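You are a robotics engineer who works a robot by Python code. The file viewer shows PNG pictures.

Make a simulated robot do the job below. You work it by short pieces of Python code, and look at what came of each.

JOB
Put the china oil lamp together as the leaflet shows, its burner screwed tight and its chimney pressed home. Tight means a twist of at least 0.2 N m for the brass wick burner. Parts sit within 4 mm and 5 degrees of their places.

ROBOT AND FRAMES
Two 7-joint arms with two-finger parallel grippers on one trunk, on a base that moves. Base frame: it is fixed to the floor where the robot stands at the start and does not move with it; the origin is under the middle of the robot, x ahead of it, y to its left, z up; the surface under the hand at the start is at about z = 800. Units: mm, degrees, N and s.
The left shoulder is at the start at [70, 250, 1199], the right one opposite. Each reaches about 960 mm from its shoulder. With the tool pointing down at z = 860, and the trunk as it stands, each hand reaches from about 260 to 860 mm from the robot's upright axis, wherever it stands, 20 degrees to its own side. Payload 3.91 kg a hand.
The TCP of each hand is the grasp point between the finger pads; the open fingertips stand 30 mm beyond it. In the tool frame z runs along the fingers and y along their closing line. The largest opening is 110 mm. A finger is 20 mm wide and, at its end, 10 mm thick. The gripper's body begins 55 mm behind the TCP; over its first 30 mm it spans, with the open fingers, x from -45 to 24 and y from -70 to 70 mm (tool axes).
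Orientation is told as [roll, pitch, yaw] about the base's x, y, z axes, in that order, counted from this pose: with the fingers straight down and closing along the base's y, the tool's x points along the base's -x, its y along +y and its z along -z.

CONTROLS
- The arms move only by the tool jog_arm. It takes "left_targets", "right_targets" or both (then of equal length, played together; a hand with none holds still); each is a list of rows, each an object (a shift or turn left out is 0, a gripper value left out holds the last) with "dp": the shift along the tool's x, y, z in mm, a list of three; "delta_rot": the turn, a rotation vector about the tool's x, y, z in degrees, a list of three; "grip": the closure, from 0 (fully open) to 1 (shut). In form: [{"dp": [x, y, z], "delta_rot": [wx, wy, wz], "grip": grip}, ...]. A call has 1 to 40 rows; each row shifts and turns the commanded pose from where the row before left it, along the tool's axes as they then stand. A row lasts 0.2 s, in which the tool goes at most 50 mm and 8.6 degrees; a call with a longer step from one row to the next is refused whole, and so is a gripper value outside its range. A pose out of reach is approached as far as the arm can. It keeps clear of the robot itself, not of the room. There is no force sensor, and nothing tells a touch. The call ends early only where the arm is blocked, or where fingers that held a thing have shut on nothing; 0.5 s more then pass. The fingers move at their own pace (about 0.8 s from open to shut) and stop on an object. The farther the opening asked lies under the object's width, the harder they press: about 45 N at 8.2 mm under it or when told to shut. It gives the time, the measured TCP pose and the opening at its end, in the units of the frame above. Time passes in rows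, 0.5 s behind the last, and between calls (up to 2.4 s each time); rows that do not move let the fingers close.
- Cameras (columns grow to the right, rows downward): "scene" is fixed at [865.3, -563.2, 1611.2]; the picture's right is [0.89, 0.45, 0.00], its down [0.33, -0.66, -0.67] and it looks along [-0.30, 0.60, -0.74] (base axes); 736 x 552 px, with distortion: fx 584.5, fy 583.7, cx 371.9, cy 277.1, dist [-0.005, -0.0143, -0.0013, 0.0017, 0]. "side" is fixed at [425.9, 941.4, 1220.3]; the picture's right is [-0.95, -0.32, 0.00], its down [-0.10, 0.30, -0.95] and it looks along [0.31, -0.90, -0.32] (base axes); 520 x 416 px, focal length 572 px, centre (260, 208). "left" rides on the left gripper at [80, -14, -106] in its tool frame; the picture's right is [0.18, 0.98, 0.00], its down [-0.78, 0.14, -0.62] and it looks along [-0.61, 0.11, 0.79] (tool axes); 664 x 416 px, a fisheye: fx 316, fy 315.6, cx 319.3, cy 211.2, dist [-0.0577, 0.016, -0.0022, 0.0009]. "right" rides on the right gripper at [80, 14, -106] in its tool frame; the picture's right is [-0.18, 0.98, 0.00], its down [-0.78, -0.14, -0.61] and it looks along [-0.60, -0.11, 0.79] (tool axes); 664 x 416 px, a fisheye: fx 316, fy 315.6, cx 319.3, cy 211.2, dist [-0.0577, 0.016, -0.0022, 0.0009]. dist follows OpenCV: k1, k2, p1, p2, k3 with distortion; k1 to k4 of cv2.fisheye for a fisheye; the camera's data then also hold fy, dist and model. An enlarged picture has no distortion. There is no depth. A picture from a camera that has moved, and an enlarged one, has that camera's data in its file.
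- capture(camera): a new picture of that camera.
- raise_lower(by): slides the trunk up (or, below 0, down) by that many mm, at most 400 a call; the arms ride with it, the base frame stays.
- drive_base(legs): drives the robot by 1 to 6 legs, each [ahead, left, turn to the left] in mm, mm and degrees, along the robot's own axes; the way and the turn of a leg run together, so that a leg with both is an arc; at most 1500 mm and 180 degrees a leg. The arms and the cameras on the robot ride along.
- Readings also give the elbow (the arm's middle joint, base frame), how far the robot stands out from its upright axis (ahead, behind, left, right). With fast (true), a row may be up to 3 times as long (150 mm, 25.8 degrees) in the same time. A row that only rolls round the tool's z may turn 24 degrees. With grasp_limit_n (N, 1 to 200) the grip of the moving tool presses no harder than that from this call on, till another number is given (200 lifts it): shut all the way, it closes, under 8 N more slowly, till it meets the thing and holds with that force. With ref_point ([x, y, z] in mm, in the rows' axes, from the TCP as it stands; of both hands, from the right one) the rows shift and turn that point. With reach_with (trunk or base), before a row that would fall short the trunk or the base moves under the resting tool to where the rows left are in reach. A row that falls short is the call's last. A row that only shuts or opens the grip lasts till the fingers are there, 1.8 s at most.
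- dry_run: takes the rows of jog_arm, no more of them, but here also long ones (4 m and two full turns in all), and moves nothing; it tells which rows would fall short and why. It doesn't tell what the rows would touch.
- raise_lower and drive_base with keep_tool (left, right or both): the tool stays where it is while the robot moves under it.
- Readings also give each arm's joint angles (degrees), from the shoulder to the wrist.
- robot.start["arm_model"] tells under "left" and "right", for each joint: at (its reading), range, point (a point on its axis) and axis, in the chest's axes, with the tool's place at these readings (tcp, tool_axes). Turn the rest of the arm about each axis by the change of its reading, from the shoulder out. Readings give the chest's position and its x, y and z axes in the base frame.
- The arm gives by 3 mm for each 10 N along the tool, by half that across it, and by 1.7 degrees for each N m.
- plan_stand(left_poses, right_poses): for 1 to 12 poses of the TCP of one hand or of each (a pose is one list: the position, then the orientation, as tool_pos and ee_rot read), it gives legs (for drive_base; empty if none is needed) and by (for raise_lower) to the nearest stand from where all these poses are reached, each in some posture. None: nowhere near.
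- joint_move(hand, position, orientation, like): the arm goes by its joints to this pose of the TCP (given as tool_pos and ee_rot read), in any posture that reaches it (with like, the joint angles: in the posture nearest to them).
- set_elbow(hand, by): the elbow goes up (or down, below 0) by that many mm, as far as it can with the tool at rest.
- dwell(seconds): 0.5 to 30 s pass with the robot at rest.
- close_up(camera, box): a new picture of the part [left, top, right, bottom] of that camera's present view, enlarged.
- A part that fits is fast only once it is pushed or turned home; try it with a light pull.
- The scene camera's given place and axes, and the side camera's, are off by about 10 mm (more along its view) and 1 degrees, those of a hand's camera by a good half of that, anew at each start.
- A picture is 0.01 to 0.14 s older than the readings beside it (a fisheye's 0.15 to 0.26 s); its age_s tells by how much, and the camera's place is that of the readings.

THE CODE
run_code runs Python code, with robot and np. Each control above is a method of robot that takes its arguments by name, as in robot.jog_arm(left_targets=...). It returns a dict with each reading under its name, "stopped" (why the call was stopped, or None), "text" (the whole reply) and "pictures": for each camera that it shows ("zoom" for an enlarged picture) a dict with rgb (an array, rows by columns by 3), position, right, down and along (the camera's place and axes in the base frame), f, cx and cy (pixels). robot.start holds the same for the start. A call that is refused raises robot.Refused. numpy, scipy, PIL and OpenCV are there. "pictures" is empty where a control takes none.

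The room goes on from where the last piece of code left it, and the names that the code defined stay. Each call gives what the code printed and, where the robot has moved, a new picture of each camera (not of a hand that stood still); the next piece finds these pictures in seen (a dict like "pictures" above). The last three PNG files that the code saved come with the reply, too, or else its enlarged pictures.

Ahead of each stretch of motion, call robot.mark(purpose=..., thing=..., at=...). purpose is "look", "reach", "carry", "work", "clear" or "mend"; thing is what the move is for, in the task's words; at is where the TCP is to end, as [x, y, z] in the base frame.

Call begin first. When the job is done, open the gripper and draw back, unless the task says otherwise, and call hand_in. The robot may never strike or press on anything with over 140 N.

Request:
begin()

```text
The code runs in /workdir/runs/start0.
time_s: 0.0
left_tool_pos: [618.7, 199.7, 1109.9]
left_ee_rot: [0.0, 0.1, 0.0]
left_opening: 109.9
left_joint angles: [79.2, 34.6, -58.7, 93.9, 81.9, -115.3, 55.0]
left_elbow: [404.9, 463.3, 1145.4]
right_tool_pos: [474.0, -245.1, 1162.5]
right_ee_rot: [0.0, 0.0, 0.0]
right_opening: 110.2
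right_joint angles: [86.5, 51.1, -59.5, 118.8, -78.0, 115.2, -110.3]
right_elbow: [334.7, -552.2, 1196.4]
trunk travel left (down, up): [-634.0, 306.0]
robot x, y, heading: [2.7, -3.0, 0.1]
stands out: [675.0, 290.0, 549.0, 632.0]
chest position: [5.5, -0.5, 1198.6]
chest axes: [[1.0, 0.0, -0.004], [0.0, 1.0, 0.0003], [0.004, -0.0003, 1.0]]
at 0 s; pictures: scene, right, left, side
```

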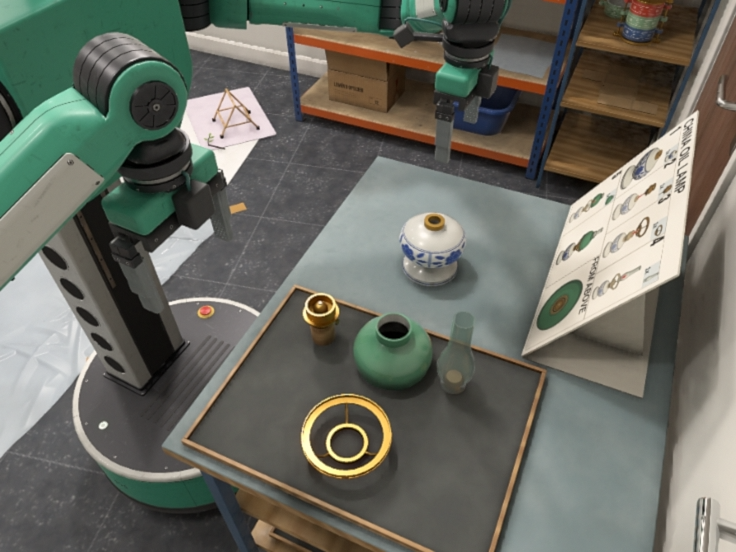

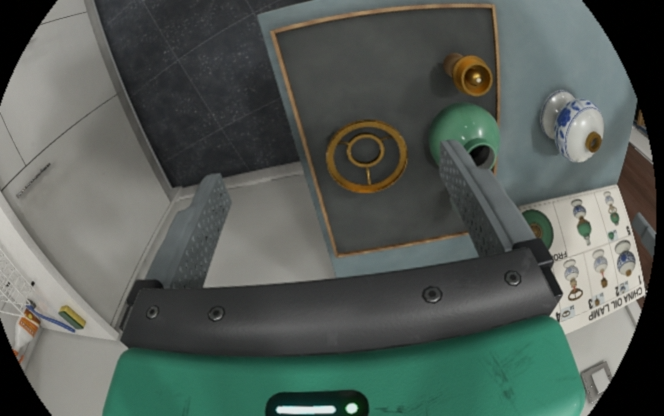

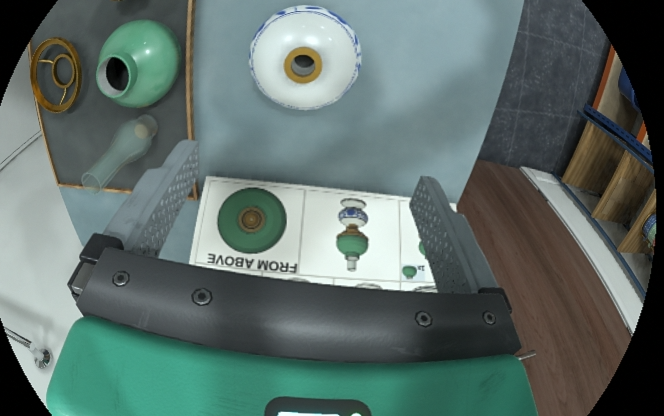

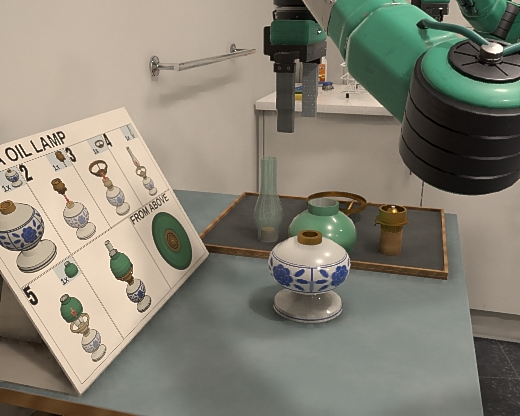

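```python
from PIL import Image
import cv2
def save(pic,name):
    Image.fromarray(pic['rgb'] if isinstance(pic,dict) else pic).save(name)
def zoom(cam,box,name=None):
    r=robot.close_up(camera=cam,box=box)
    p=r['pictures']['zoom']
    if name: save(p,name)
    return p
z1=zoom('side',[0,100,220,276],'a.png')
z2=zoom('side',[0,220,220,396],'b.png')
z3=zoom('scene',[500,100,736,370],'c.png')
print({k:(v if k!='rgb' else v.shape) for k,v in z1.items()})
print(robot.start.keys())
print(robot.start['arm_model'])
```

```text
{'position': array([ 425.9,  941.4, 1220.3]), 'right': array([-0.9458, -0.3247,  0.    ]), 'down': array([-0.1032,  0.3006, -0.9481]), 'along': array([ 0.3078, -0.8968, -0.3178]), 'f': 1350.8, 'cx': 614.5, 'cy': 255.3, 'age_s': 0.096, 'rgb': (416, 520, 3)}
dict_keys(['stopped', 'text', 'time_s', 'left_tool_pos', 'left_ee_rot', 'left_opening', 'left_joint angles', 'left_elbow', 'right_tool_pos', 'right_ee_rot', 'right_opening', 'right_joint angles', 'right_elbow', 'trunk travel left (down, up)', 'robot x, y, heading', 'stands out', 'chest position', 'chest axes', 'pictures', 'arm_model'])
{'left': {'at': [79.22, 34.61, -58.71, 93.92, 81.9, -115.32, 55.0], 'range': [[-66.0, 170.0], [-23.0, 147.0], [-147.0, 147.0], [2.0, 144.0], [-164.0, 164.0], [-115.0, 115.0], [-172.0, 172.0]], 'point': [[65.2, 174.8, 0.5], [65.2, 250.4, 0.5], [162.2, 318.5, -17.6], [400.2, 463.5, -51.4], [478.2, 386.2, -2.8], [607.9, 199.9, 105.8], [608.3, 199.9, 50.8]], 'axis': [[0.0, -1.0, 0.0003], [0.1831, 0.0003, 0.9831], [-0.8091, -0.568, 0.1509], [0.1336, -0.4278, -0.894], [-0.5156, 0.7403, -0.4313], [-0.8191, -0.5737, -0.0056], [-0.0069, 0.0001, 1.0]], 'slides': [False, False, False, False, False, False, False], 'tcp': [609.2, 199.9, -84.2], 'tool_axes': [[-1.0, -0.0002, -0.0069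], [-0.0002, 1.0, -0.0001], [0.0069, -0.0001, -1.0]]}, 'right': {'at': [86.45, 51.13, -59.45, 118.77, -78.05, 115.18, -110.33], 'range': [[-66.0, 170.0], [-23.0, 147.0], [-147.0, 147.0], [2.0, 144.0], [-164.0, 164.0], [-115.0, 115.0], [-172.0, 172.0]], 'point': [[65.2, -174.0, 0.7], [65.2, -249.6, 0.7], [140.3, -343.1, -3.7], [329.7, -550.3, -4.4], [384.3, -458.2, 50.2], [462.5, -244.7, 157.8], [462.9, -244.7, 102.8]], 'axis': [[0.0, -1.0, 0.0003], [-0.0579, -0.0003, -0.9983], [0.6265, -0.7786, -0.0361], [-0.3452, -0.3186, 0.8828], [0.3111, 0.8486, 0.428], [-0.9378, 0.3472, -0.0068], [0.0073, 0.0002, -1.0]], 'slides': [False, False, False, False, False, False, False], 'tcp': [463.9, -244.7, -32.2], 'tool_axes': [[-1.0, -0.0002, -0.0073], [-0.0002, 1.0, 0.0002], [0.0073, 0.0002, -1.0]]}}
at 0 s; pictures: a.png, b.png, c.png
```

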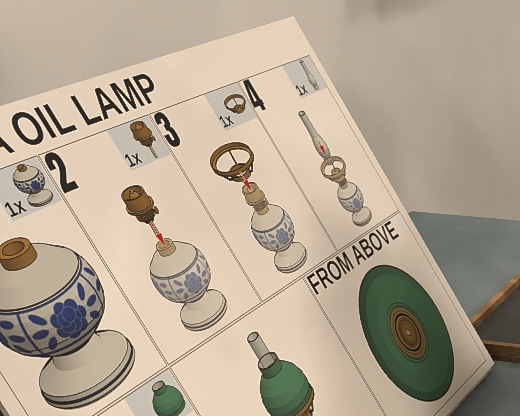

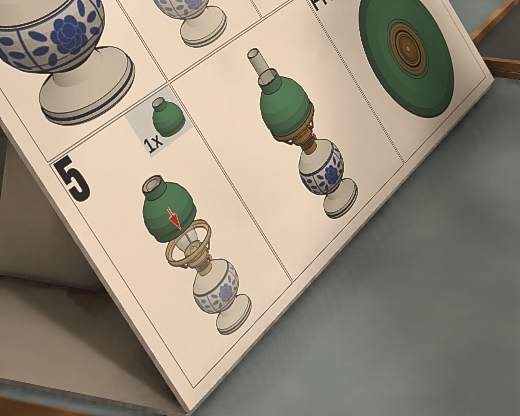

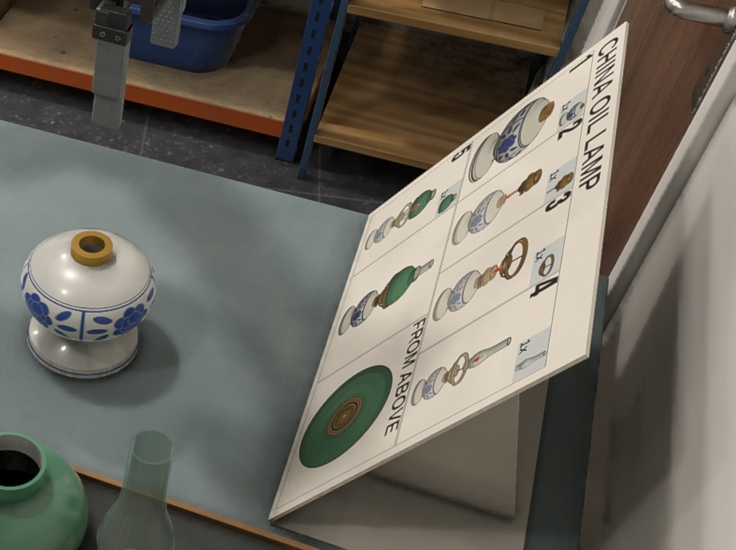

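```python
z1=zoom('side',[30,160,130,240],'a.png')
z2=zoom('side',[75,140,175,220],'b.png')
z3=zoom('side',[80,230,185,314],'c.png')
```

```text
at 0 s; pictures: a.png, b.png, c.png
```

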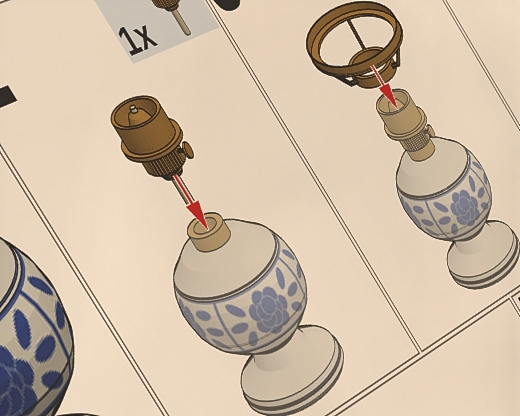

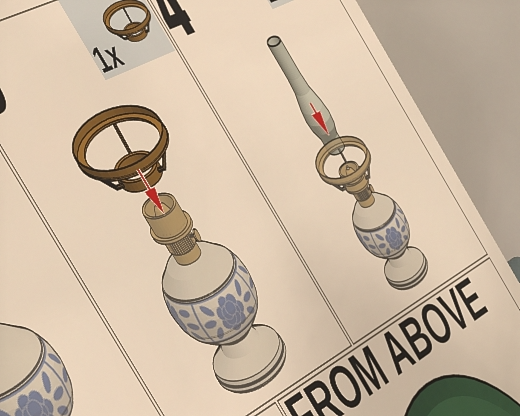

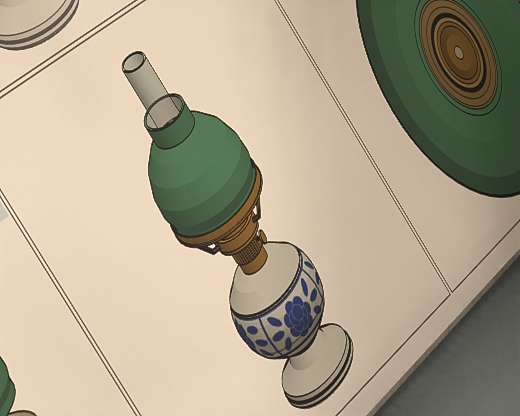

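```python
s1=zoom('scene',[260,272,384,365],'a.png')
s2=zoom('scene',[285,388,409,481],'b.png')
s3=zoom('scene',[350,303,486,405],'c.png')
```

```text
at 0 s; pictures: a.png, b.png, c.png
```

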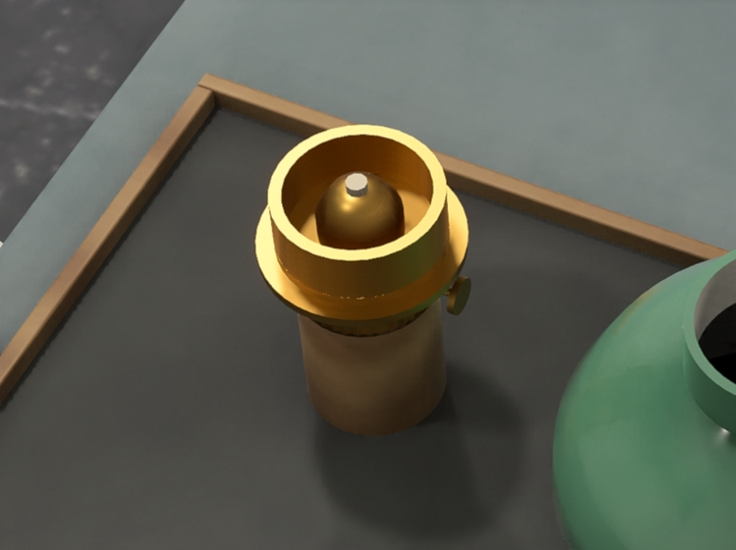

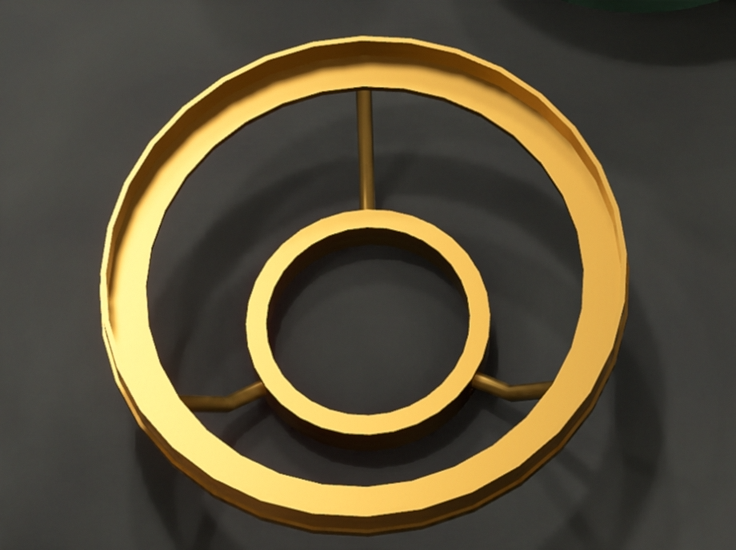

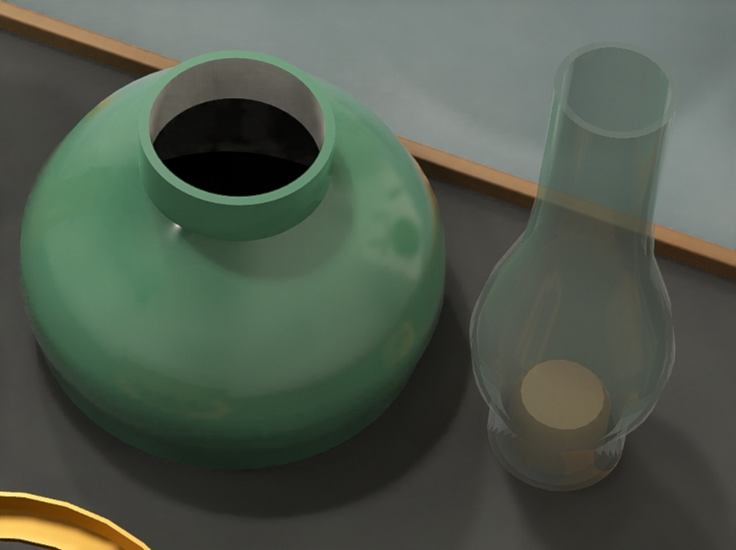

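```python
d1=zoom('side',[345,190,435,262],'a.png')
d2=zoom('side',[235,150,375,262],'b.png')
d3=zoom('side',[245,222,380,330],'c.png')
```

```text
at 0 s; pictures: a.png, b.png, c.png
```

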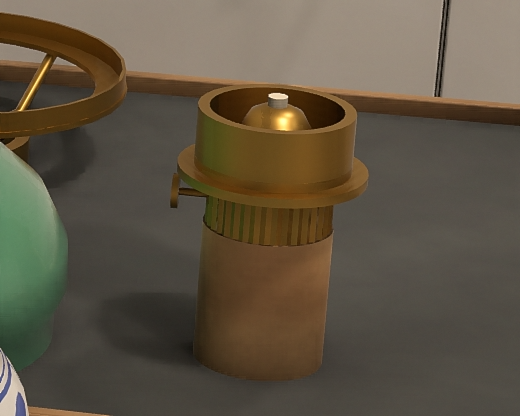

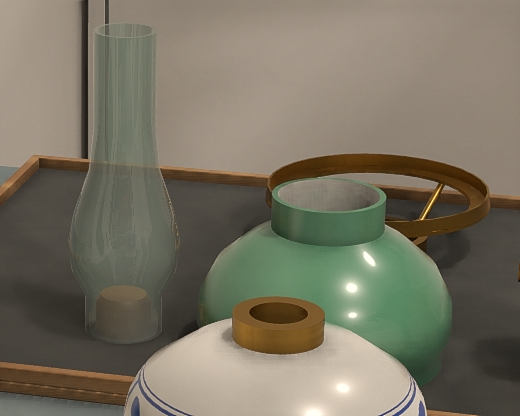

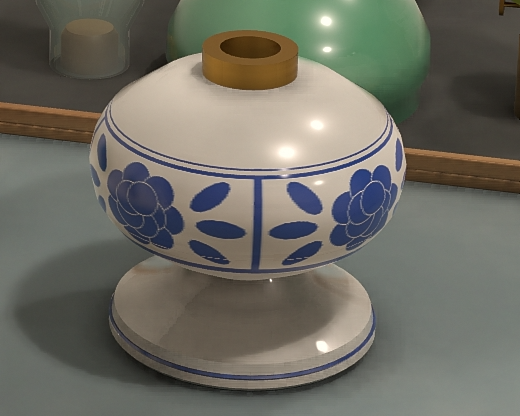

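```python
z1=zoom('side',[25,140,112,210],'a.png')
z2=zoom('scene',[600,150,700,225],'b.png')
s4=zoom('scene',[372,200,496,293],'c.png')
for k,p in robot.start['pictures'].items():
    print(k,{kk:(v if kk!='rgb' else v.shape) for kk,v in p.items()})
```

```text
scene {'position': array([ 865.3, -563.2, 1611.2]), 'right': array([0.8939, 0.4482, 0.    ]), 'down': array([ 0.3309, -0.66  , -0.6745]), 'along': array([-0.3023,  0.6029, -0.7383]), 'f': 584.5, 'cx': 371.9, 'cy': 277.1, 'fy': 583.7, 'dist': array([-0.005 , -0.0143, -0.0013,  0.0017,  0.    ]), 'model': 'radial', 'age_s': 0.066, 'rgb': (552, 736, 3)}
right {'position': array([ 394. , -231.5, 1267.4]), 'right': array([0.1781, 0.984 , 0.0015]), 'down': array([ 0.7756, -0.1414,  0.6152]), 'along': array([ 0.6055, -0.1083, -0.7884]), 'f': 316.0, 'cx': 319.3, 'cy': 211.2, 'fy': 315.6, 'dist': array([-0.0577,  0.016 , -0.0022,  0.0009]), 'model': 'fisheye', 'age_s': 0.208, 'rgb': (416, 664, 3)}
left {'position': array([ 537.3,  184.1, 1216.4]), 'right': array([-1.777e-01,  9.841e-01, -3.000e-04]), 'down': array([0.7763, 0.1404, 0.6145]), 'along': array([ 0.6047,  0.1089, -0.789 ]), 'f': 316.0, 'cx': 319.3, 'cy': 211.2, 'fy': 315.6, 'dist': array([-0.0577,  0.016 , -0.0022,  0.0009]), 'model': 'fisheye', 'age_s': 0.189, 'rgb': (416, 664, 3)}
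side {'position': array([ 425.9,  941.4, 1220.3]), 'right': array([-0.9458, -0.3247,  0.    ]), 'down': array([-0.1032,  0.3006, -0.9481]), 'along': array([ 0.3078, -0.8968, -0.3178]), 'f': 571.5, 'cx': 260.0, 'cy': 208.0, 'age_s': 0.096, 'rgb': (416, 520, 3)}
at 0 s; pictures: a.png, b.png, c.png
```

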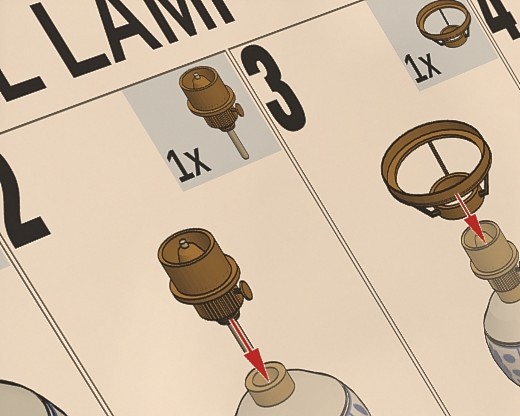

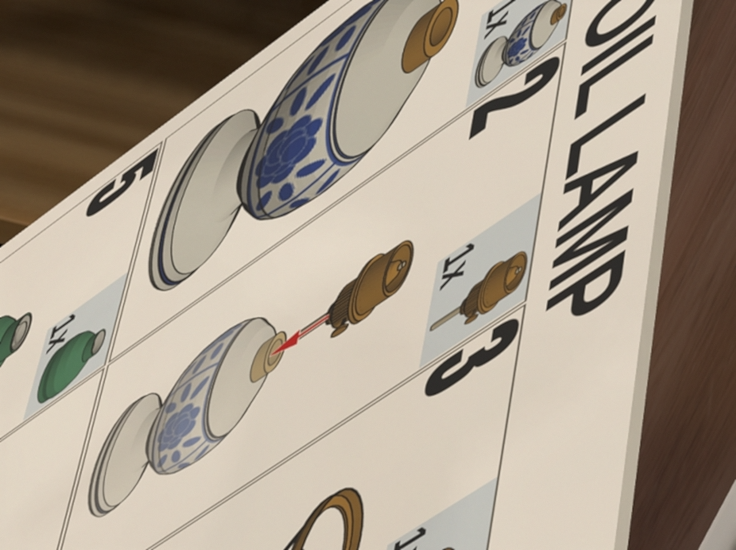

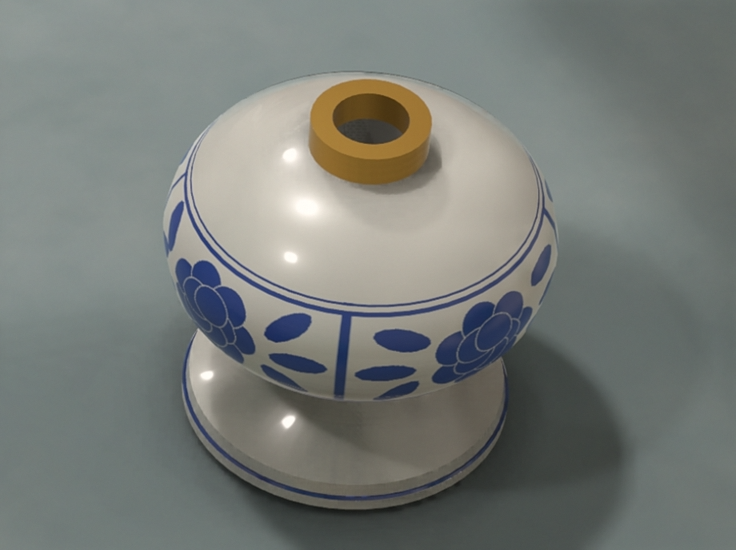

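```python
l1=zoom('left',[220,0,400,120],'a.png')
r1=zoom('right',[415,40,525,110],'b.png')
r2=zoom('right',[505,80,645,170],'c.png')
for p in (l1,r1,r2):
    print({kk:(v if kk!='rgb' else v.shape) for kk,v in p.items()})
```

```text
{'position': array([ 537.3,  184.1, 1216.4]), 'right': array([-1.777e-01,  9.841e-01, -3.000e-04]), 'down': array([0.7763, 0.1404, 0.6145]), 'along': array([ 0.6047,  0.1089, -0.789 ]), 'f': 912.4, 'cx': 369.1, 'cy': 861.3, 'age_s': 0.189, 'rgb': (664, 664, 3)}
{'position': array([ 394. , -231.5, 1267.4]), 'right': array([0.1781, 0.984 , 0.0015]), 'down': array([ 0.7756, -0.1414,  0.6152]), 'along': array([ 0.6055, -0.1083, -0.7884]), 'f': 1109.9, 'cx': -364.7, 'cy': 953.4, 'age_s': 0.208, 'rgb': (664, 664, 3)}
{'position': array([ 394. , -231.5, 1267.4]), 'right': array([0.1781, 0.984 , 0.0015]), 'down': array([ 0.7756, -0.1414,  0.6152]), 'along': array([ 0.6055, -0.1083, -0.7884]), 'f': 333.4, 'cx': -51.1, 'cy': 714.8, 'age_s': 0.208, 'rgb': (664, 664, 3)}
at 0 s; pictures: a.png, b.png, c.png
```

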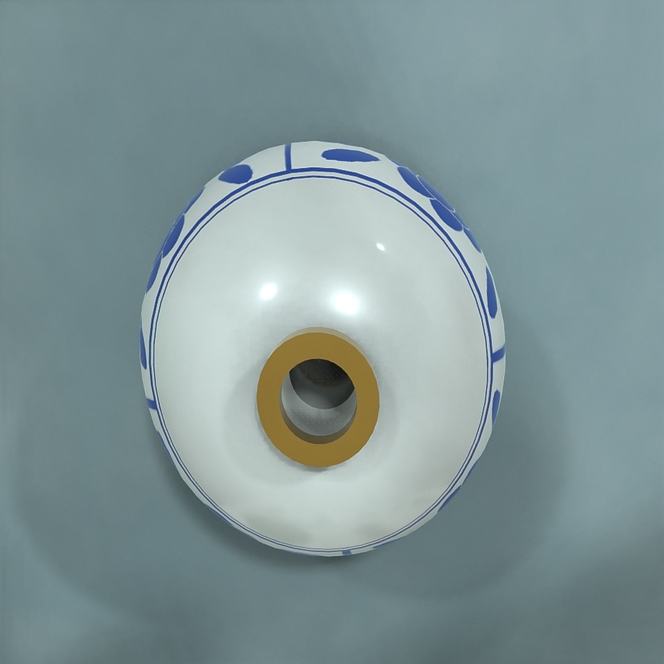

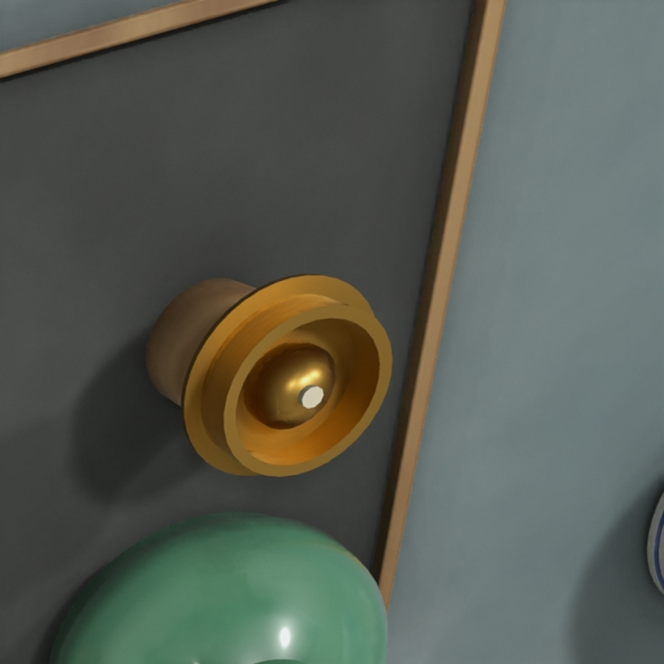

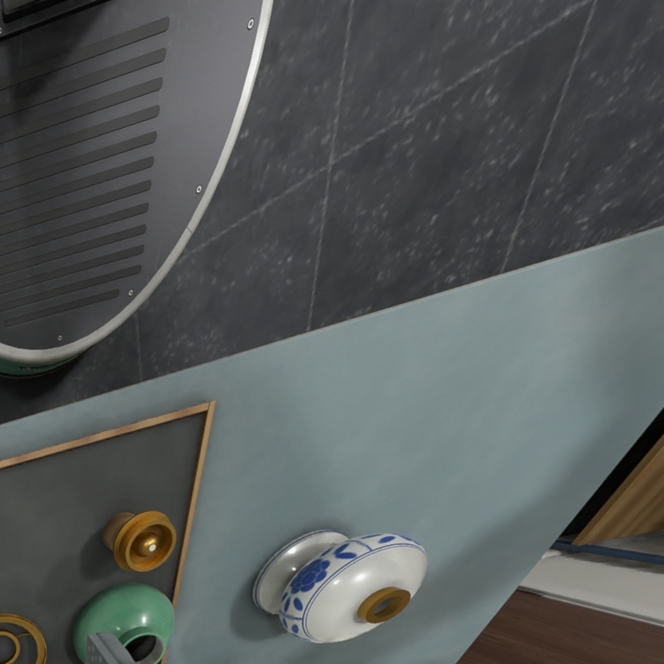

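```python
from scipy.spatial.transform import Rotation as Rot
from scipy.optimize import least_squares
np.set_printoptions(precision=2,suppress=True,linewidth=160)
def camR(p):
    R=np.array([p['right'],p['down'],p['along']],float).T
    u,s,vt=np.linalg.svd(R); return u@vt
def ray_c(p,uv):
    uv=np.atleast_2d(np.array(uv,float))
    K=np.array([[p['f'],0,p['cx']],[0,p.get('fy',p['f']),p['cy']],[0,0,1]])
    m=p.get('model')
    if m=='fisheye':
        n=cv2.fisheye.undistortPoints(uv.reshape(-1,1,2),K,np.array(p['dist'],float)).reshape(-1,2)
    elif m=='radial':
        n=cv2.undistortPoints(uv.reshape(-1,1,2),K,np.array(p['dist'],float)).reshape(-1,2)
    else:
        n=(uv-[p['cx'],p['cy']])/[p['f'],p.get('fy',p['f'])]
    d=np.c_[n,np.ones(len(n))]
    return d/np.linalg.norm(d,axis=1,keepdims=True)
def ray(p,uv):
    return ray_c(p,uv)@camR(p).T
def proj(p,X):
    X=np.atleast_2d(np.array(X,float))
    c=(X-p['position'])@camR(p)
    K=np.array([[p['f'],0,p['cx']],[0,p.get('fy',p['f']),p['cy']],[0,0,1]])
    m=p.get('model')
    if m=='fisheye':
        return cv2.fisheye.projectPoints(c.reshape(-1,1,3),np.zeros(3),np.zeros(3),K,np.array(p['dist'],float))[0].reshape(-1,2)
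    if m=='radial':
        return cv2.projectPoints(c.reshape(-1,1,3),np.zeros(3),np.zeros(3),K,np.array(p['dist'],float))[0].reshape(-1,2)
    return c[:,:2]/c[:,2:]*[p['f'],p.get('fy',p['f'])]+[p['cx'],p['cy']]
def tri(obs):
    A=np.zeros((3,3));b=np.zeros(3);L=[]
    for p,uv in obs:
        d=ray(p,uv)[0];M=np.eye(3)-np.outer(d,d);A+=M;b+=M@p['position'];L.append((M,p['position']))
    X=np.linalg.solve(A,b)
    return X,np.array([np.linalg.norm(M@(X-o)) for M,o in L])
def onz(p,uv,z):
    d=ray(p,uv);t=(z-p['position'][2])/d[:,2]
    return p['position']+d*t[:,None]
P0=robot.start['pictures']
print('font collar',tri([(s4,(371,119)),(d3,(250,45)),(l1,(318.5,400)),(r2,(386,606))]))
print('wick top',tri([(s1,(357,180)),(d1,(278,96)),(r1,(312,397))]))
print('burner rim',tri([(s1,(357,193)),(d1,(277,108)),(r1,(308,390))]))
print('shade top',tri([(s3,(237,127)),(d2,(329,195))]))
print('chim top',tri([(s3,(616,89)),(d2,(126,31))]))
print('chim peg top',tri([(s3,(562,394)),(d2,(122,294))]))
print('ring top',tri([(s2,(364,277)),(d2,(378,187))]))
print('tray corner',tri([(P0['scene'],(294,285)),(P0['side'],(448,272)),(P0['right'],(496,4))]))
```

```text
font collar (array([605.07, 185.09, 918.66]), array([14.24,  4.66,  9.31, 13.72]))
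wick top (array([512.6 , -49.77, 892.87]), array([12.27,  6.43, 12.56]))
burner rim (array([512.27, -49.88, 888.54]), array([13.1 ,  6.93, 13.55]))
shade top (array([644.86, -53.71, 891.55]), array([2.4, 2.4]))
chim top (array([751.45, -52.77, 968.04]), array([1.86, 1.86]))
chim peg top (array([752.86, -53.53, 825.71]), array([1.56, 1.56]))
ring top (array([ 653.01, -226.  ,  842.67]), array([1.91, 1.91]))
tray corner (array([408.25,  23.92, 814.62]), array([16.18,  5.53, 17.04]))
at 0 s; pictures: none, as the robot has not moved
```

```python
f1=zoom('scene',[395,80,519,173],'a.png')
f2=zoom('scene',[90,175,280,320],'b.png')
f3=zoom('side',[250,65,340,137],'c.png')
def toolR(rpy):
    return Rot.from_euler('xyz',rpy,degrees=True).as_matrix()@np.diag([-1.,1,-1])
for h in ('left','right'):
    T=np.array(robot.start[h+'_tool_pos']);R=toolR(robot.start[h+'_ee_rot'])
    pts=np.array([[x,y,30] for y in (-65,-55,55,65) for x in (-10,10)])
    W=T+pts@R.T
    for n,f in (('f1',f1),('f2',f2),('f3',f3)):
        print(h,n,proj(f,W).round(0).tolist())
```

```text
left f1 [[261.0, 460.0], [189.0, 439.0], [276.0, 440.0], [204.0, 419.0], [426.0, 228.0], [358.0, 210.0], [438.0, 210.0], [371.0, 192.0]]
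left f2 [[1329.0, -64.0], [1283.0, -77.0], [1338.0, -77.0], [1292.0, -90.0], [1434.0, -212.0], [1390.0, -224.0], [1442.0, -224.0], [1399.0, -235.0]]
left f3 [[337.0, 308.0], [415.0, 312.0], [327.0, 315.0], [405.0, 319.0], [200.0, 396.0], [289.0, 402.0], [187.0, 404.0], [276.0, 410.0]]
right f1 [[-1399.0, 1330.0], [-1485.0, 1292.0], [-1362.0, 1293.0], [-1448.0, 1255.0], [-999.0, 919.0], [-1080.0, 888.0], [-969.0, 888.0], [-1050.0, 858.0]]
right f2 [[268.0, 492.0], [213.0, 468.0], [292.0, 468.0], [237.0, 444.0], [524.0, 229.0], [472.0, 210.0], [543.0, 210.0], [491.0, 190.0]]
right f3 [[1051.0, -19.0], [1110.0, -17.0], [1049.0, -17.0], [1109.0, -15.0], [1031.0, 8.0], [1095.0, 9.0], [1029.0, 10.0], [1094.0, 12.0]]
at 0 s; pictures: a.png, b.png, c.png
```

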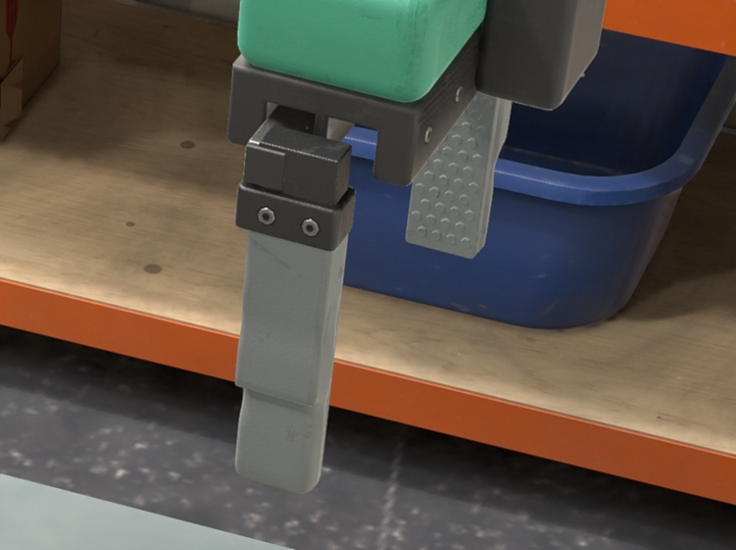

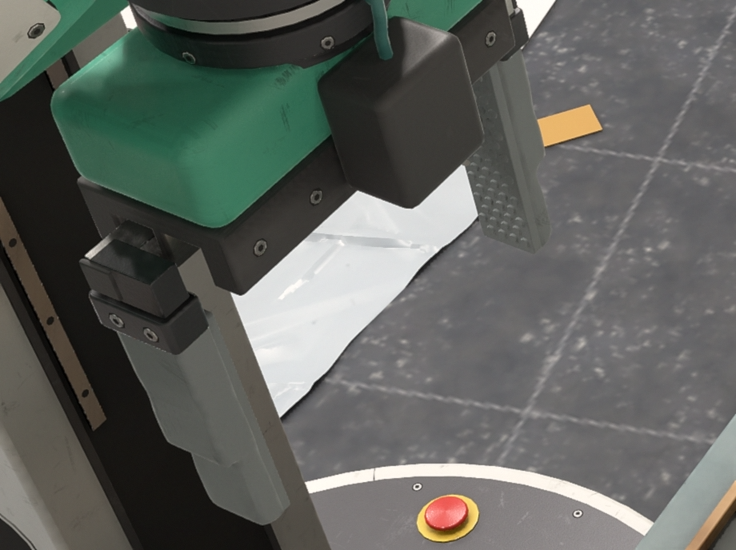

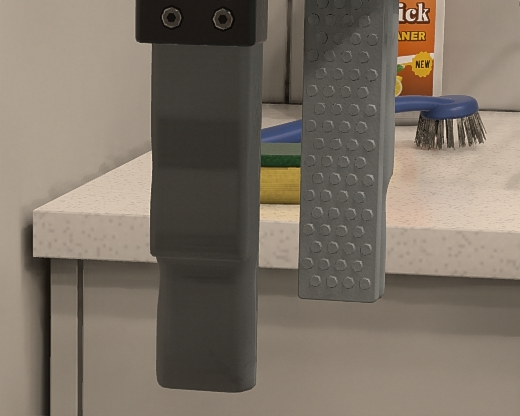

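```python
g1=zoom('left',[140,120,230,210])
g2=zoom('left',[385,160,475,250])
g3=zoom('right',[165,155,255,245])
g4=zoom('right',[415,120,505,210])
save(np.vstack([np.hstack([g1['rgb'],g2['rgb']]),np.hstack([g3['rgb'],g4['rgb']])]),'a.png')
for h,gs in (('left',(g1,g2)),('right',(g3,g4))):
    T=np.array(robot.start[h+'_tool_pos']);R=toolR(robot.start[h+'_ee_rot'])
    pts=np.array([[x,y,30] for y in (-65,-55,55,65) for x in (-10,10)])
    W=T+pts@R.T
    for f in gs:
        print(h,f['f'],proj(f,W).round(0).tolist())
```

```text
left 1716.2 [[459.0, 415.0], [442.0, 214.0], [570.0, 432.0], [562.0, 234.0], [1700.0, 601.0], [1780.0, 431.0], [1795.0, 615.0], [1882.0, 448.0]]
left 1947.9 [[-1213.0, 129.0], [-1232.0, -99.0], [-1087.0, 148.0], [-1095.0, -77.0], [197.0, 341.0], [287.0, 147.0], [304.0, 357.0], [402.0, 166.0]]
right 1950.4 [[359.0, 387.0], [260.0, 193.0], [468.0, 370.0], [377.0, 173.0], [1773.0, 173.0], [1784.0, -56.0], [1901.0, 154.0], [1923.0, -79.0]]
right 1671.8 [[-1132.0, 607.0], [-1217.0, 441.0], [-1039.0, 593.0], [-1117.0, 424.0], [79.0, 424.0], [89.0, 227.0], [190.0, 407.0], [209.0, 208.0]]
at 0 s; pictures: a.png
```

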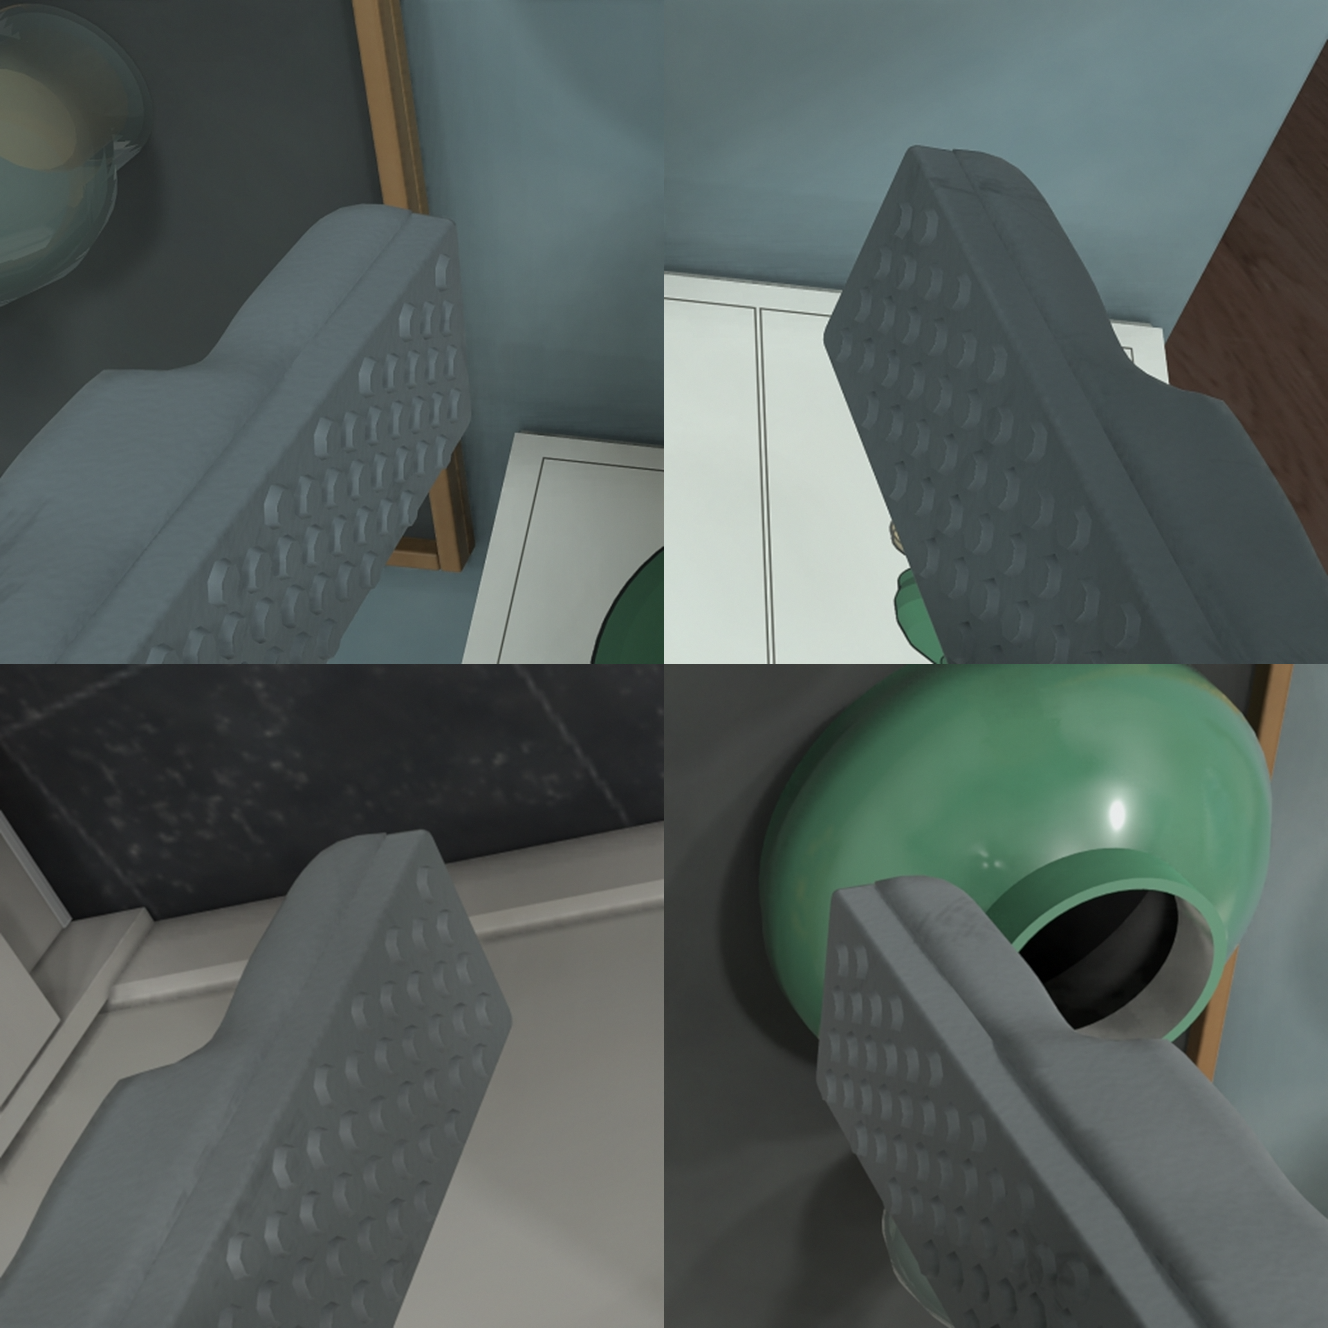

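```python
from scipy.ndimage import map_coordinates, gaussian_filter
def circ(C,r,n=120,N=None,a0=0,a1=360):
    a=np.radians(np.linspace(a0,a1,n,endpoint=False))
    P=np.c_[np.cos(a),np.sin(a),0*a]*r
    if N is not None:
        N=np.array(N,float);N/=np.linalg.norm(N)
        ax=np.cross([0,0,1],N);s=np.linalg.norm(ax)
        if s>1e-9: P=Rot.from_rotvec(ax/s*np.arctan2(s,N[2])).apply(P)
    return np.array(C)+P
def fitc(xy):
    A=np.c_[2*xy,np.ones(len(xy))];s=np.linalg.lstsq(A,(xy**2).sum(1),rcond=None)[0]
    c=s[:2];return c,np.sqrt(s[2]+c@c)
def edgepts(p,uv,nrm,w,sig=1.0):
    key='_g%g'%sig
    if key not in p: p[key]=[gaussian_filter(p['rgb'][...,k].astype(float),sig) for k in range(3)]
    t=np.arange(-w,w+.01,.25);out=[];st=[]
    H,W=p['rgb'].shape[:2]
    for q,n in zip(uv,nrm):
        S=q+t[:,None]*n
        if S.min()<1 or S[:,0].max()>W-2 or S[:,1].max()>H-2: continue
        v=np.array([map_coordinates(g,[S[:,1],S[:,0]],order=1) for g in p[key]])
        v=gaussian_filter(v,(0,2),mode='nearest')
        g=np.linalg.norm(np.gradient(v,axis=1),axis=0)*4
        i=g.argmax()
        if i<2 or i>len(t)-3: continue
        out.append(S[i]);st.append(g[i])
    return np.array(out).reshape(-1,2),np.array(st)
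def trace(p,pts,z,w=4,thr=1.5,arcs=None,sig=1.0):
    """pts: >=3 hand-picked pixels on a level circle at about height z -> refined edge pixels"""
    c,r=fitc(onz(p,pts,z)[:,:2])
    for ww in (w,2.5):
        U=proj(p,circ([*c,z],r,160));T=np.roll(U,-1,0)-np.roll(U,1,0);Nn=np.c_[T[:,1],-T[:,0]];Nn/=np.linalg.norm(Nn,axis=1,keepdims=True)
        if arcs is not None:
            m=arcs(U);U=U[m];Nn=Nn[m]
        E,s=edgepts(p,U,Nn,ww,sig);E=E[s>thr]
        xy=onz(p,E,z)[:,:2]
        sc=np.linalg.norm(np.array([*c,z])-p['position'])/p['f']
        f=lambda q:(np.linalg.norm(xy-q[:2],axis=1)-q[2])/sc
        q=least_squares(f,[*c,r],loss='cauchy',f_scale=0.8).x;c,r=q[:2],q[2]
    U=proj(p,circ([*c,z],r,2000))
    d=np.linalg.norm(E[:,None]-U[None],axis=2).min(1)
    E=E[d<1.5]
    return E,c,r
def show(p,sets,name=None,scale=1):
    im=p['rgb'].copy()
    if scale!=1: im=cv2.resize(im,None,fx=scale,fy=scale,interpolation=cv2.INTER_CUBIC)
    cols=[(255,0,0),(0,255,255),(255,0,255),(0,255,0),(255,255,255),(0,0,255)]
    for i,E in enumerate(sets):
        for q in E:
            q=(q+.5)*scale-.5
            if abs(q).max()<1e4: cv2.circle(im,(int(round(q[0])),int(round(q[1]))),1 if len(E)>8 else 3,cols[i%6],-1)
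    if name: save(im,name)
    return im
def grid(ims,name,cols=2):
    H=max(i.shape[0] for i in ims);W=max(i.shape[1] for i in ims)
    rows=-(-len(ims)//cols);G=np.zeros((rows*H,cols*W,3),np.uint8)
    for k,i in enumerate(ims): G[(k//cols)*H:(k//cols)*H+i.shape[0],(k%cols)*W:(k%cols)*W+i.shape[1]]=i
    save(G,name)
d4=zoom('side',[267,205,353,274])
r3=zoom('right',[578,125,612,160])
r4=zoom('right',[315,108,420,205])
l2=zoom('left',[88,45,145,105])
l3=zoom('left',[32,38,85,112])
l4=zoom('left',[75,150,125,200])
grid([d4['rgb'],r3['rgb'],r4['rgb'],l2['rgb']],'a.png')
grid([l3['rgb'],l4['rgb']],'b.png')
```

```text
at 0 s; pictures: a.png, b.png
```

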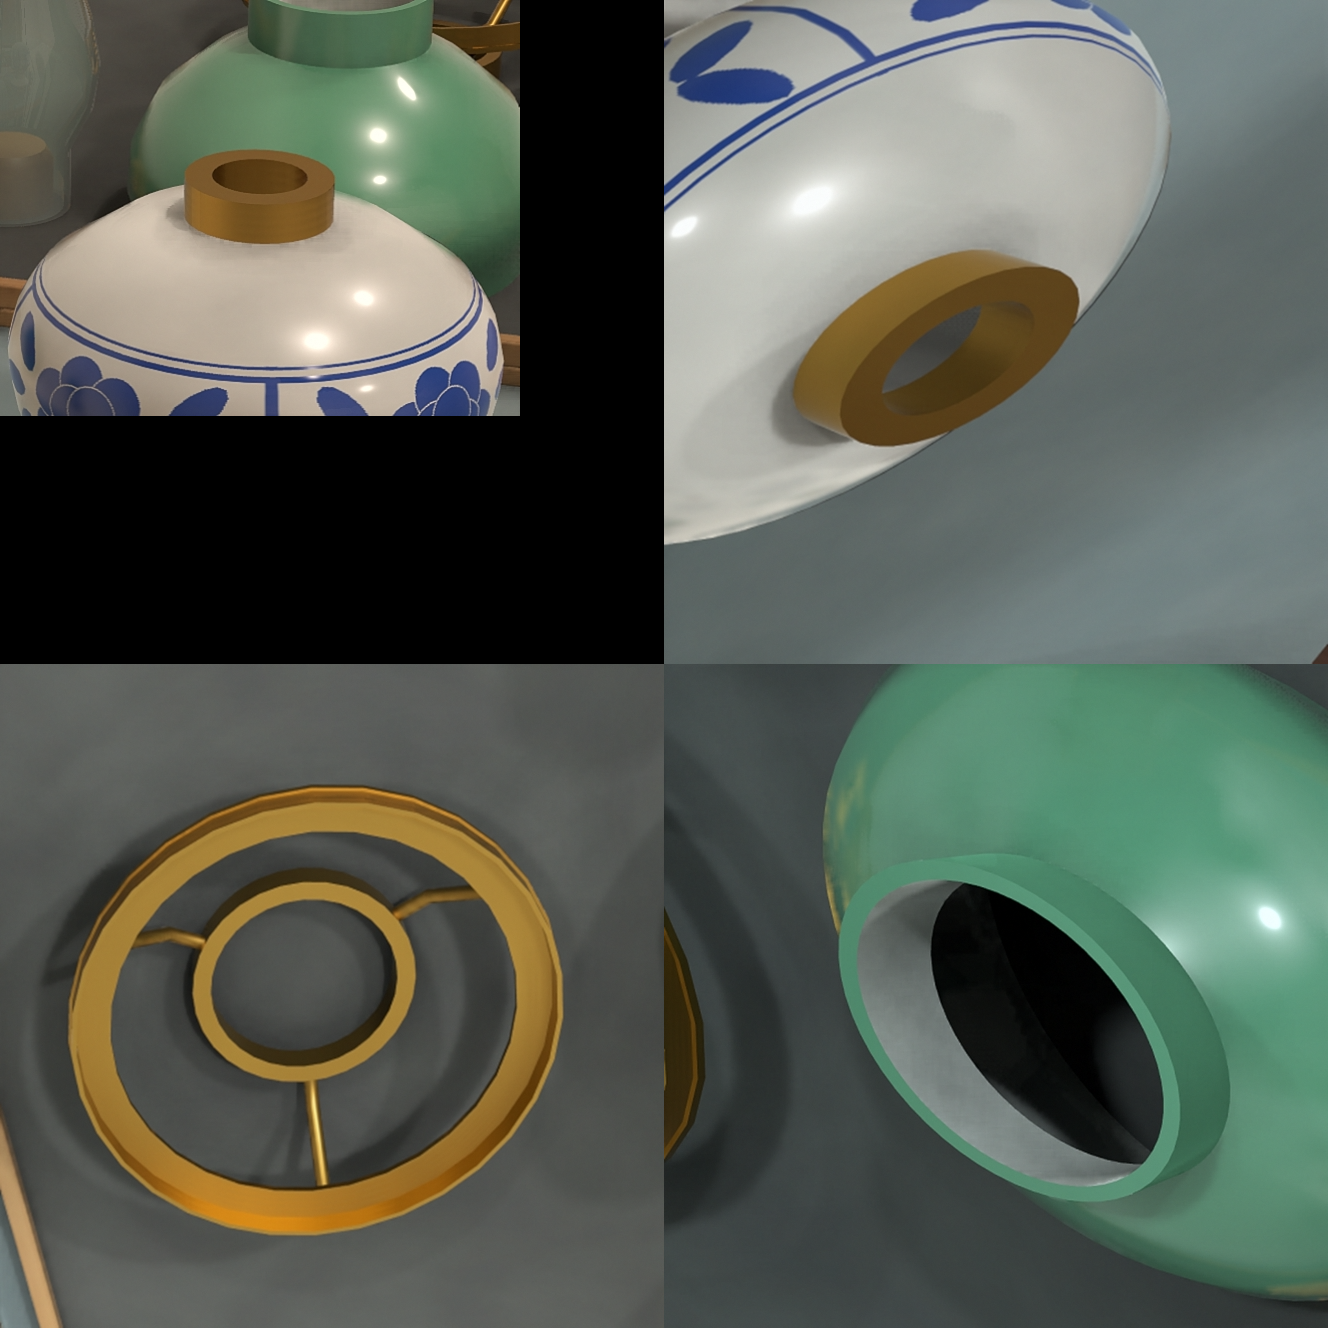

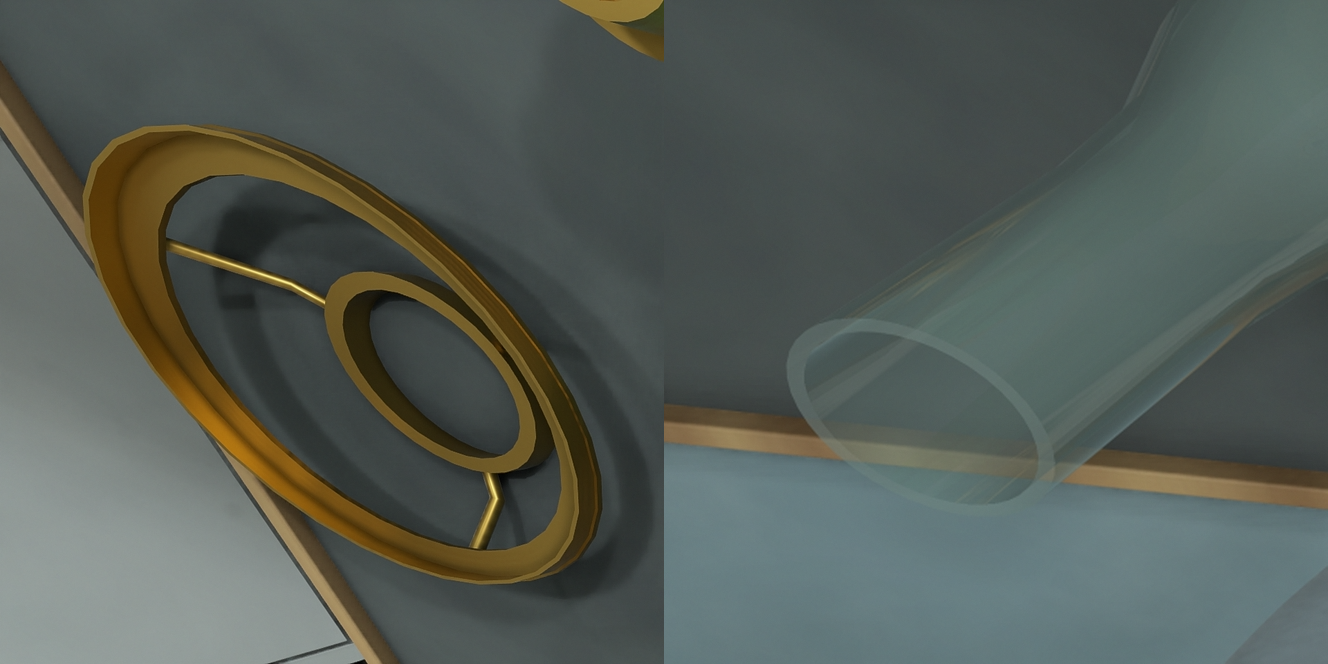

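```python
CO=[] # (cam, pic, circle name, edge px)
def addc(cam,p,name,pts,z,**k):
    E,c,r=trace(p,pts,z,**k);CO.append((cam,p,name,E));print(cam,name,len(E),c,round(r,2));return E
addc('scene',s4,'col_o',[(310,119),(431,119),(371,79),(371,159)],920)
addc('scene',s4,'col_i',[(332,119),(409,119),(371,93),(371,144)],920)
addc('side',d4,'col_o',[(184,175),(335,180),(260,150),(260,205)],920)
addc('side',d4,'col_i',[(212,176),(307,178),(260,159),(260,194)],920)
addc('left',l1,'col_o',[(257,400),(380,400),(318,333),(318,467)],920)
addc('left',l1,'col_i',[(281,400),(357,400),(318,358),(318,444)],920)
addc('right',r3,'col_o',[(177,410),(415,300),(222,446),(370,266)],920)
addc('right',r3,'col_i',[(218,392),(370,322),(247,415),(340,301)],920)
addc('scene',s1,'bur_o',[(268,193),(447,193),(357,125),(357,261)],890)
addc('scene',s1,'bur_i',[(281,193),(433,193),(357,135),(357,250)],890)
addc('side',d1,'bur_o',[(198,104),(357,113),(278,83),(277,135)],890)
addc('side',d1,'bur_i',[(210,105),(345,112),(278,86),(277,131)],890,w=3)
addc('right',r1,'bur_o',[(223,415),(392,365),(335,305),(280,476)],890)
addc('right',r1,'bur_i',[(236,412),(380,368),(331,318),(284,464)],890)
addc('scene',s3,'sh_o',[(139,127),(336,127),(237,50),(237,205)],890)
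addc('scene',s3,'sh_i',[(149,127),(325,127),(237,57),(237,196)],890)
addc('side',d2,'sh_i',[(277,194),(380,197),(329,179),(329,211)],890,w=3)
addc('left',l2,'sh_i',[(193,285),(501,440),(270,216),(420,522)],890)
addc('left',l2,'sh_o',[(175,280),(517,445),(265,197),(425,537)],890)
addc('scene',s2,'hub_o',[(246,320),(490,320),(368,209),(368,434)],820)
addc('scene',s2,'hub_i',[(267,320),(470,320),(368,227),(368,414)],820)
addc('scene',s2,'ring_i',[(147,290),(583,290),(365,87),(365,487)],835)
addc('right',r4,'hub_o',[(193,325),(415,308),(310,218),(300,417)],820)
addc('right',r4,'hub_i',[(211,325),(397,308),(310,235),(300,402)],820)
addc('right',r4,'ring_i',[(110,365),(517,330),(325,167),(305,526)],835)
addc('left',l3,'hub_o',[(324,310),(535,432),(365,271),(495,473)],820)
addc('left',l3,'hub_i',[(343,322),(519,422),(378,290),(485,458)],820)
addc('left',l3,'ring_i',[(165,240),(561,480),(230,175),(485,549)],835)
addc('scene',s3,'ch_o',[(556,89),(675,89),(614,41),(616,138)],968,thr=0.7)
addc('left',l4,'ch_o',[(123,365),(391,470),(190,318),(325,516)],968,thr=0.7)
addc('side',d2,'ch_o',[(95,31),(157,31),(126,23),(126,39)],968,thr=0.7,w=3)
def showall(ps,name,cols=3):
    grid([show(p,[E for _,q,_,E in CO if q is p]) for p in ps],name,cols)
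showall([s4,d4,l1,r3,s1,d1],'a.png')
showall([r1,s3,d2,l2,s2,r4,l3,l4],'b.png')
```

```text
scene col_o 153 [619.53 172.2 ] 17.88
scene col_i 160 [619.49 172.27] 11.32
side col_o 153 [609.27 183.83] 18.2
side col_i 160 [609.24 183.79] 11.55
left col_o 160 [597.76 179.45] 18.11
left col_i 152 [597.77 179.49] 11.49
right col_o 158 [601.63 202.88] 18.4
right col_i 148 [601.63 202.84] 11.71
scene bur_o 157 [522.19 -64.43] 24.07
scene bur_i 160 [522.21 -64.43] 20.48
side bur_o 153 [516.71 -65.05] 24.55
side bur_i 160 [516.78 -65.  ] 20.85
right bur_o 152 [504.74 -39.69] 24.36
right bur_i 155 [504.81 -39.7 ] 20.77
scene sh_o 149 [646.46 -51.83] 28.23
scene sh_i 155 [646.38 -51.78] 25.23
side sh_i 94 [644.35 -60.4 ] 25.88
left sh_i 159 [628.07 -54.01] 25.8
left sh_o 157 [628.04 -54.  ] 28.73
scene hub_o 160 [ 654.89 -225.27] 30.09
scene hub_i 160 [ 654.89 -225.28] 25.08
scene ring_i 157 [ 653.06 -222.39] 53.3
right hub_o 160 [ 631.62 -198.07] 29.65
right hub_i 160 [ 631.62 -198.08] 24.76
right ring_i 151 [ 634.99 -197.94] 52.9
left hub_o 158 [ 632.76 -219.95] 30.27
left hub_i 160 [ 632.76 -219.95] 25.32
left ring_i 132 [ 634.61 -226.06] 53.93
scene ch_o 151 [753.14 -52.  ] 16.07
left ch_o 157 [735.62 -51.98] 16.3
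side ch_o 138 [750.08 -53.92] 15.75
at 0 s; pictures: none, as the robot has not moved
```

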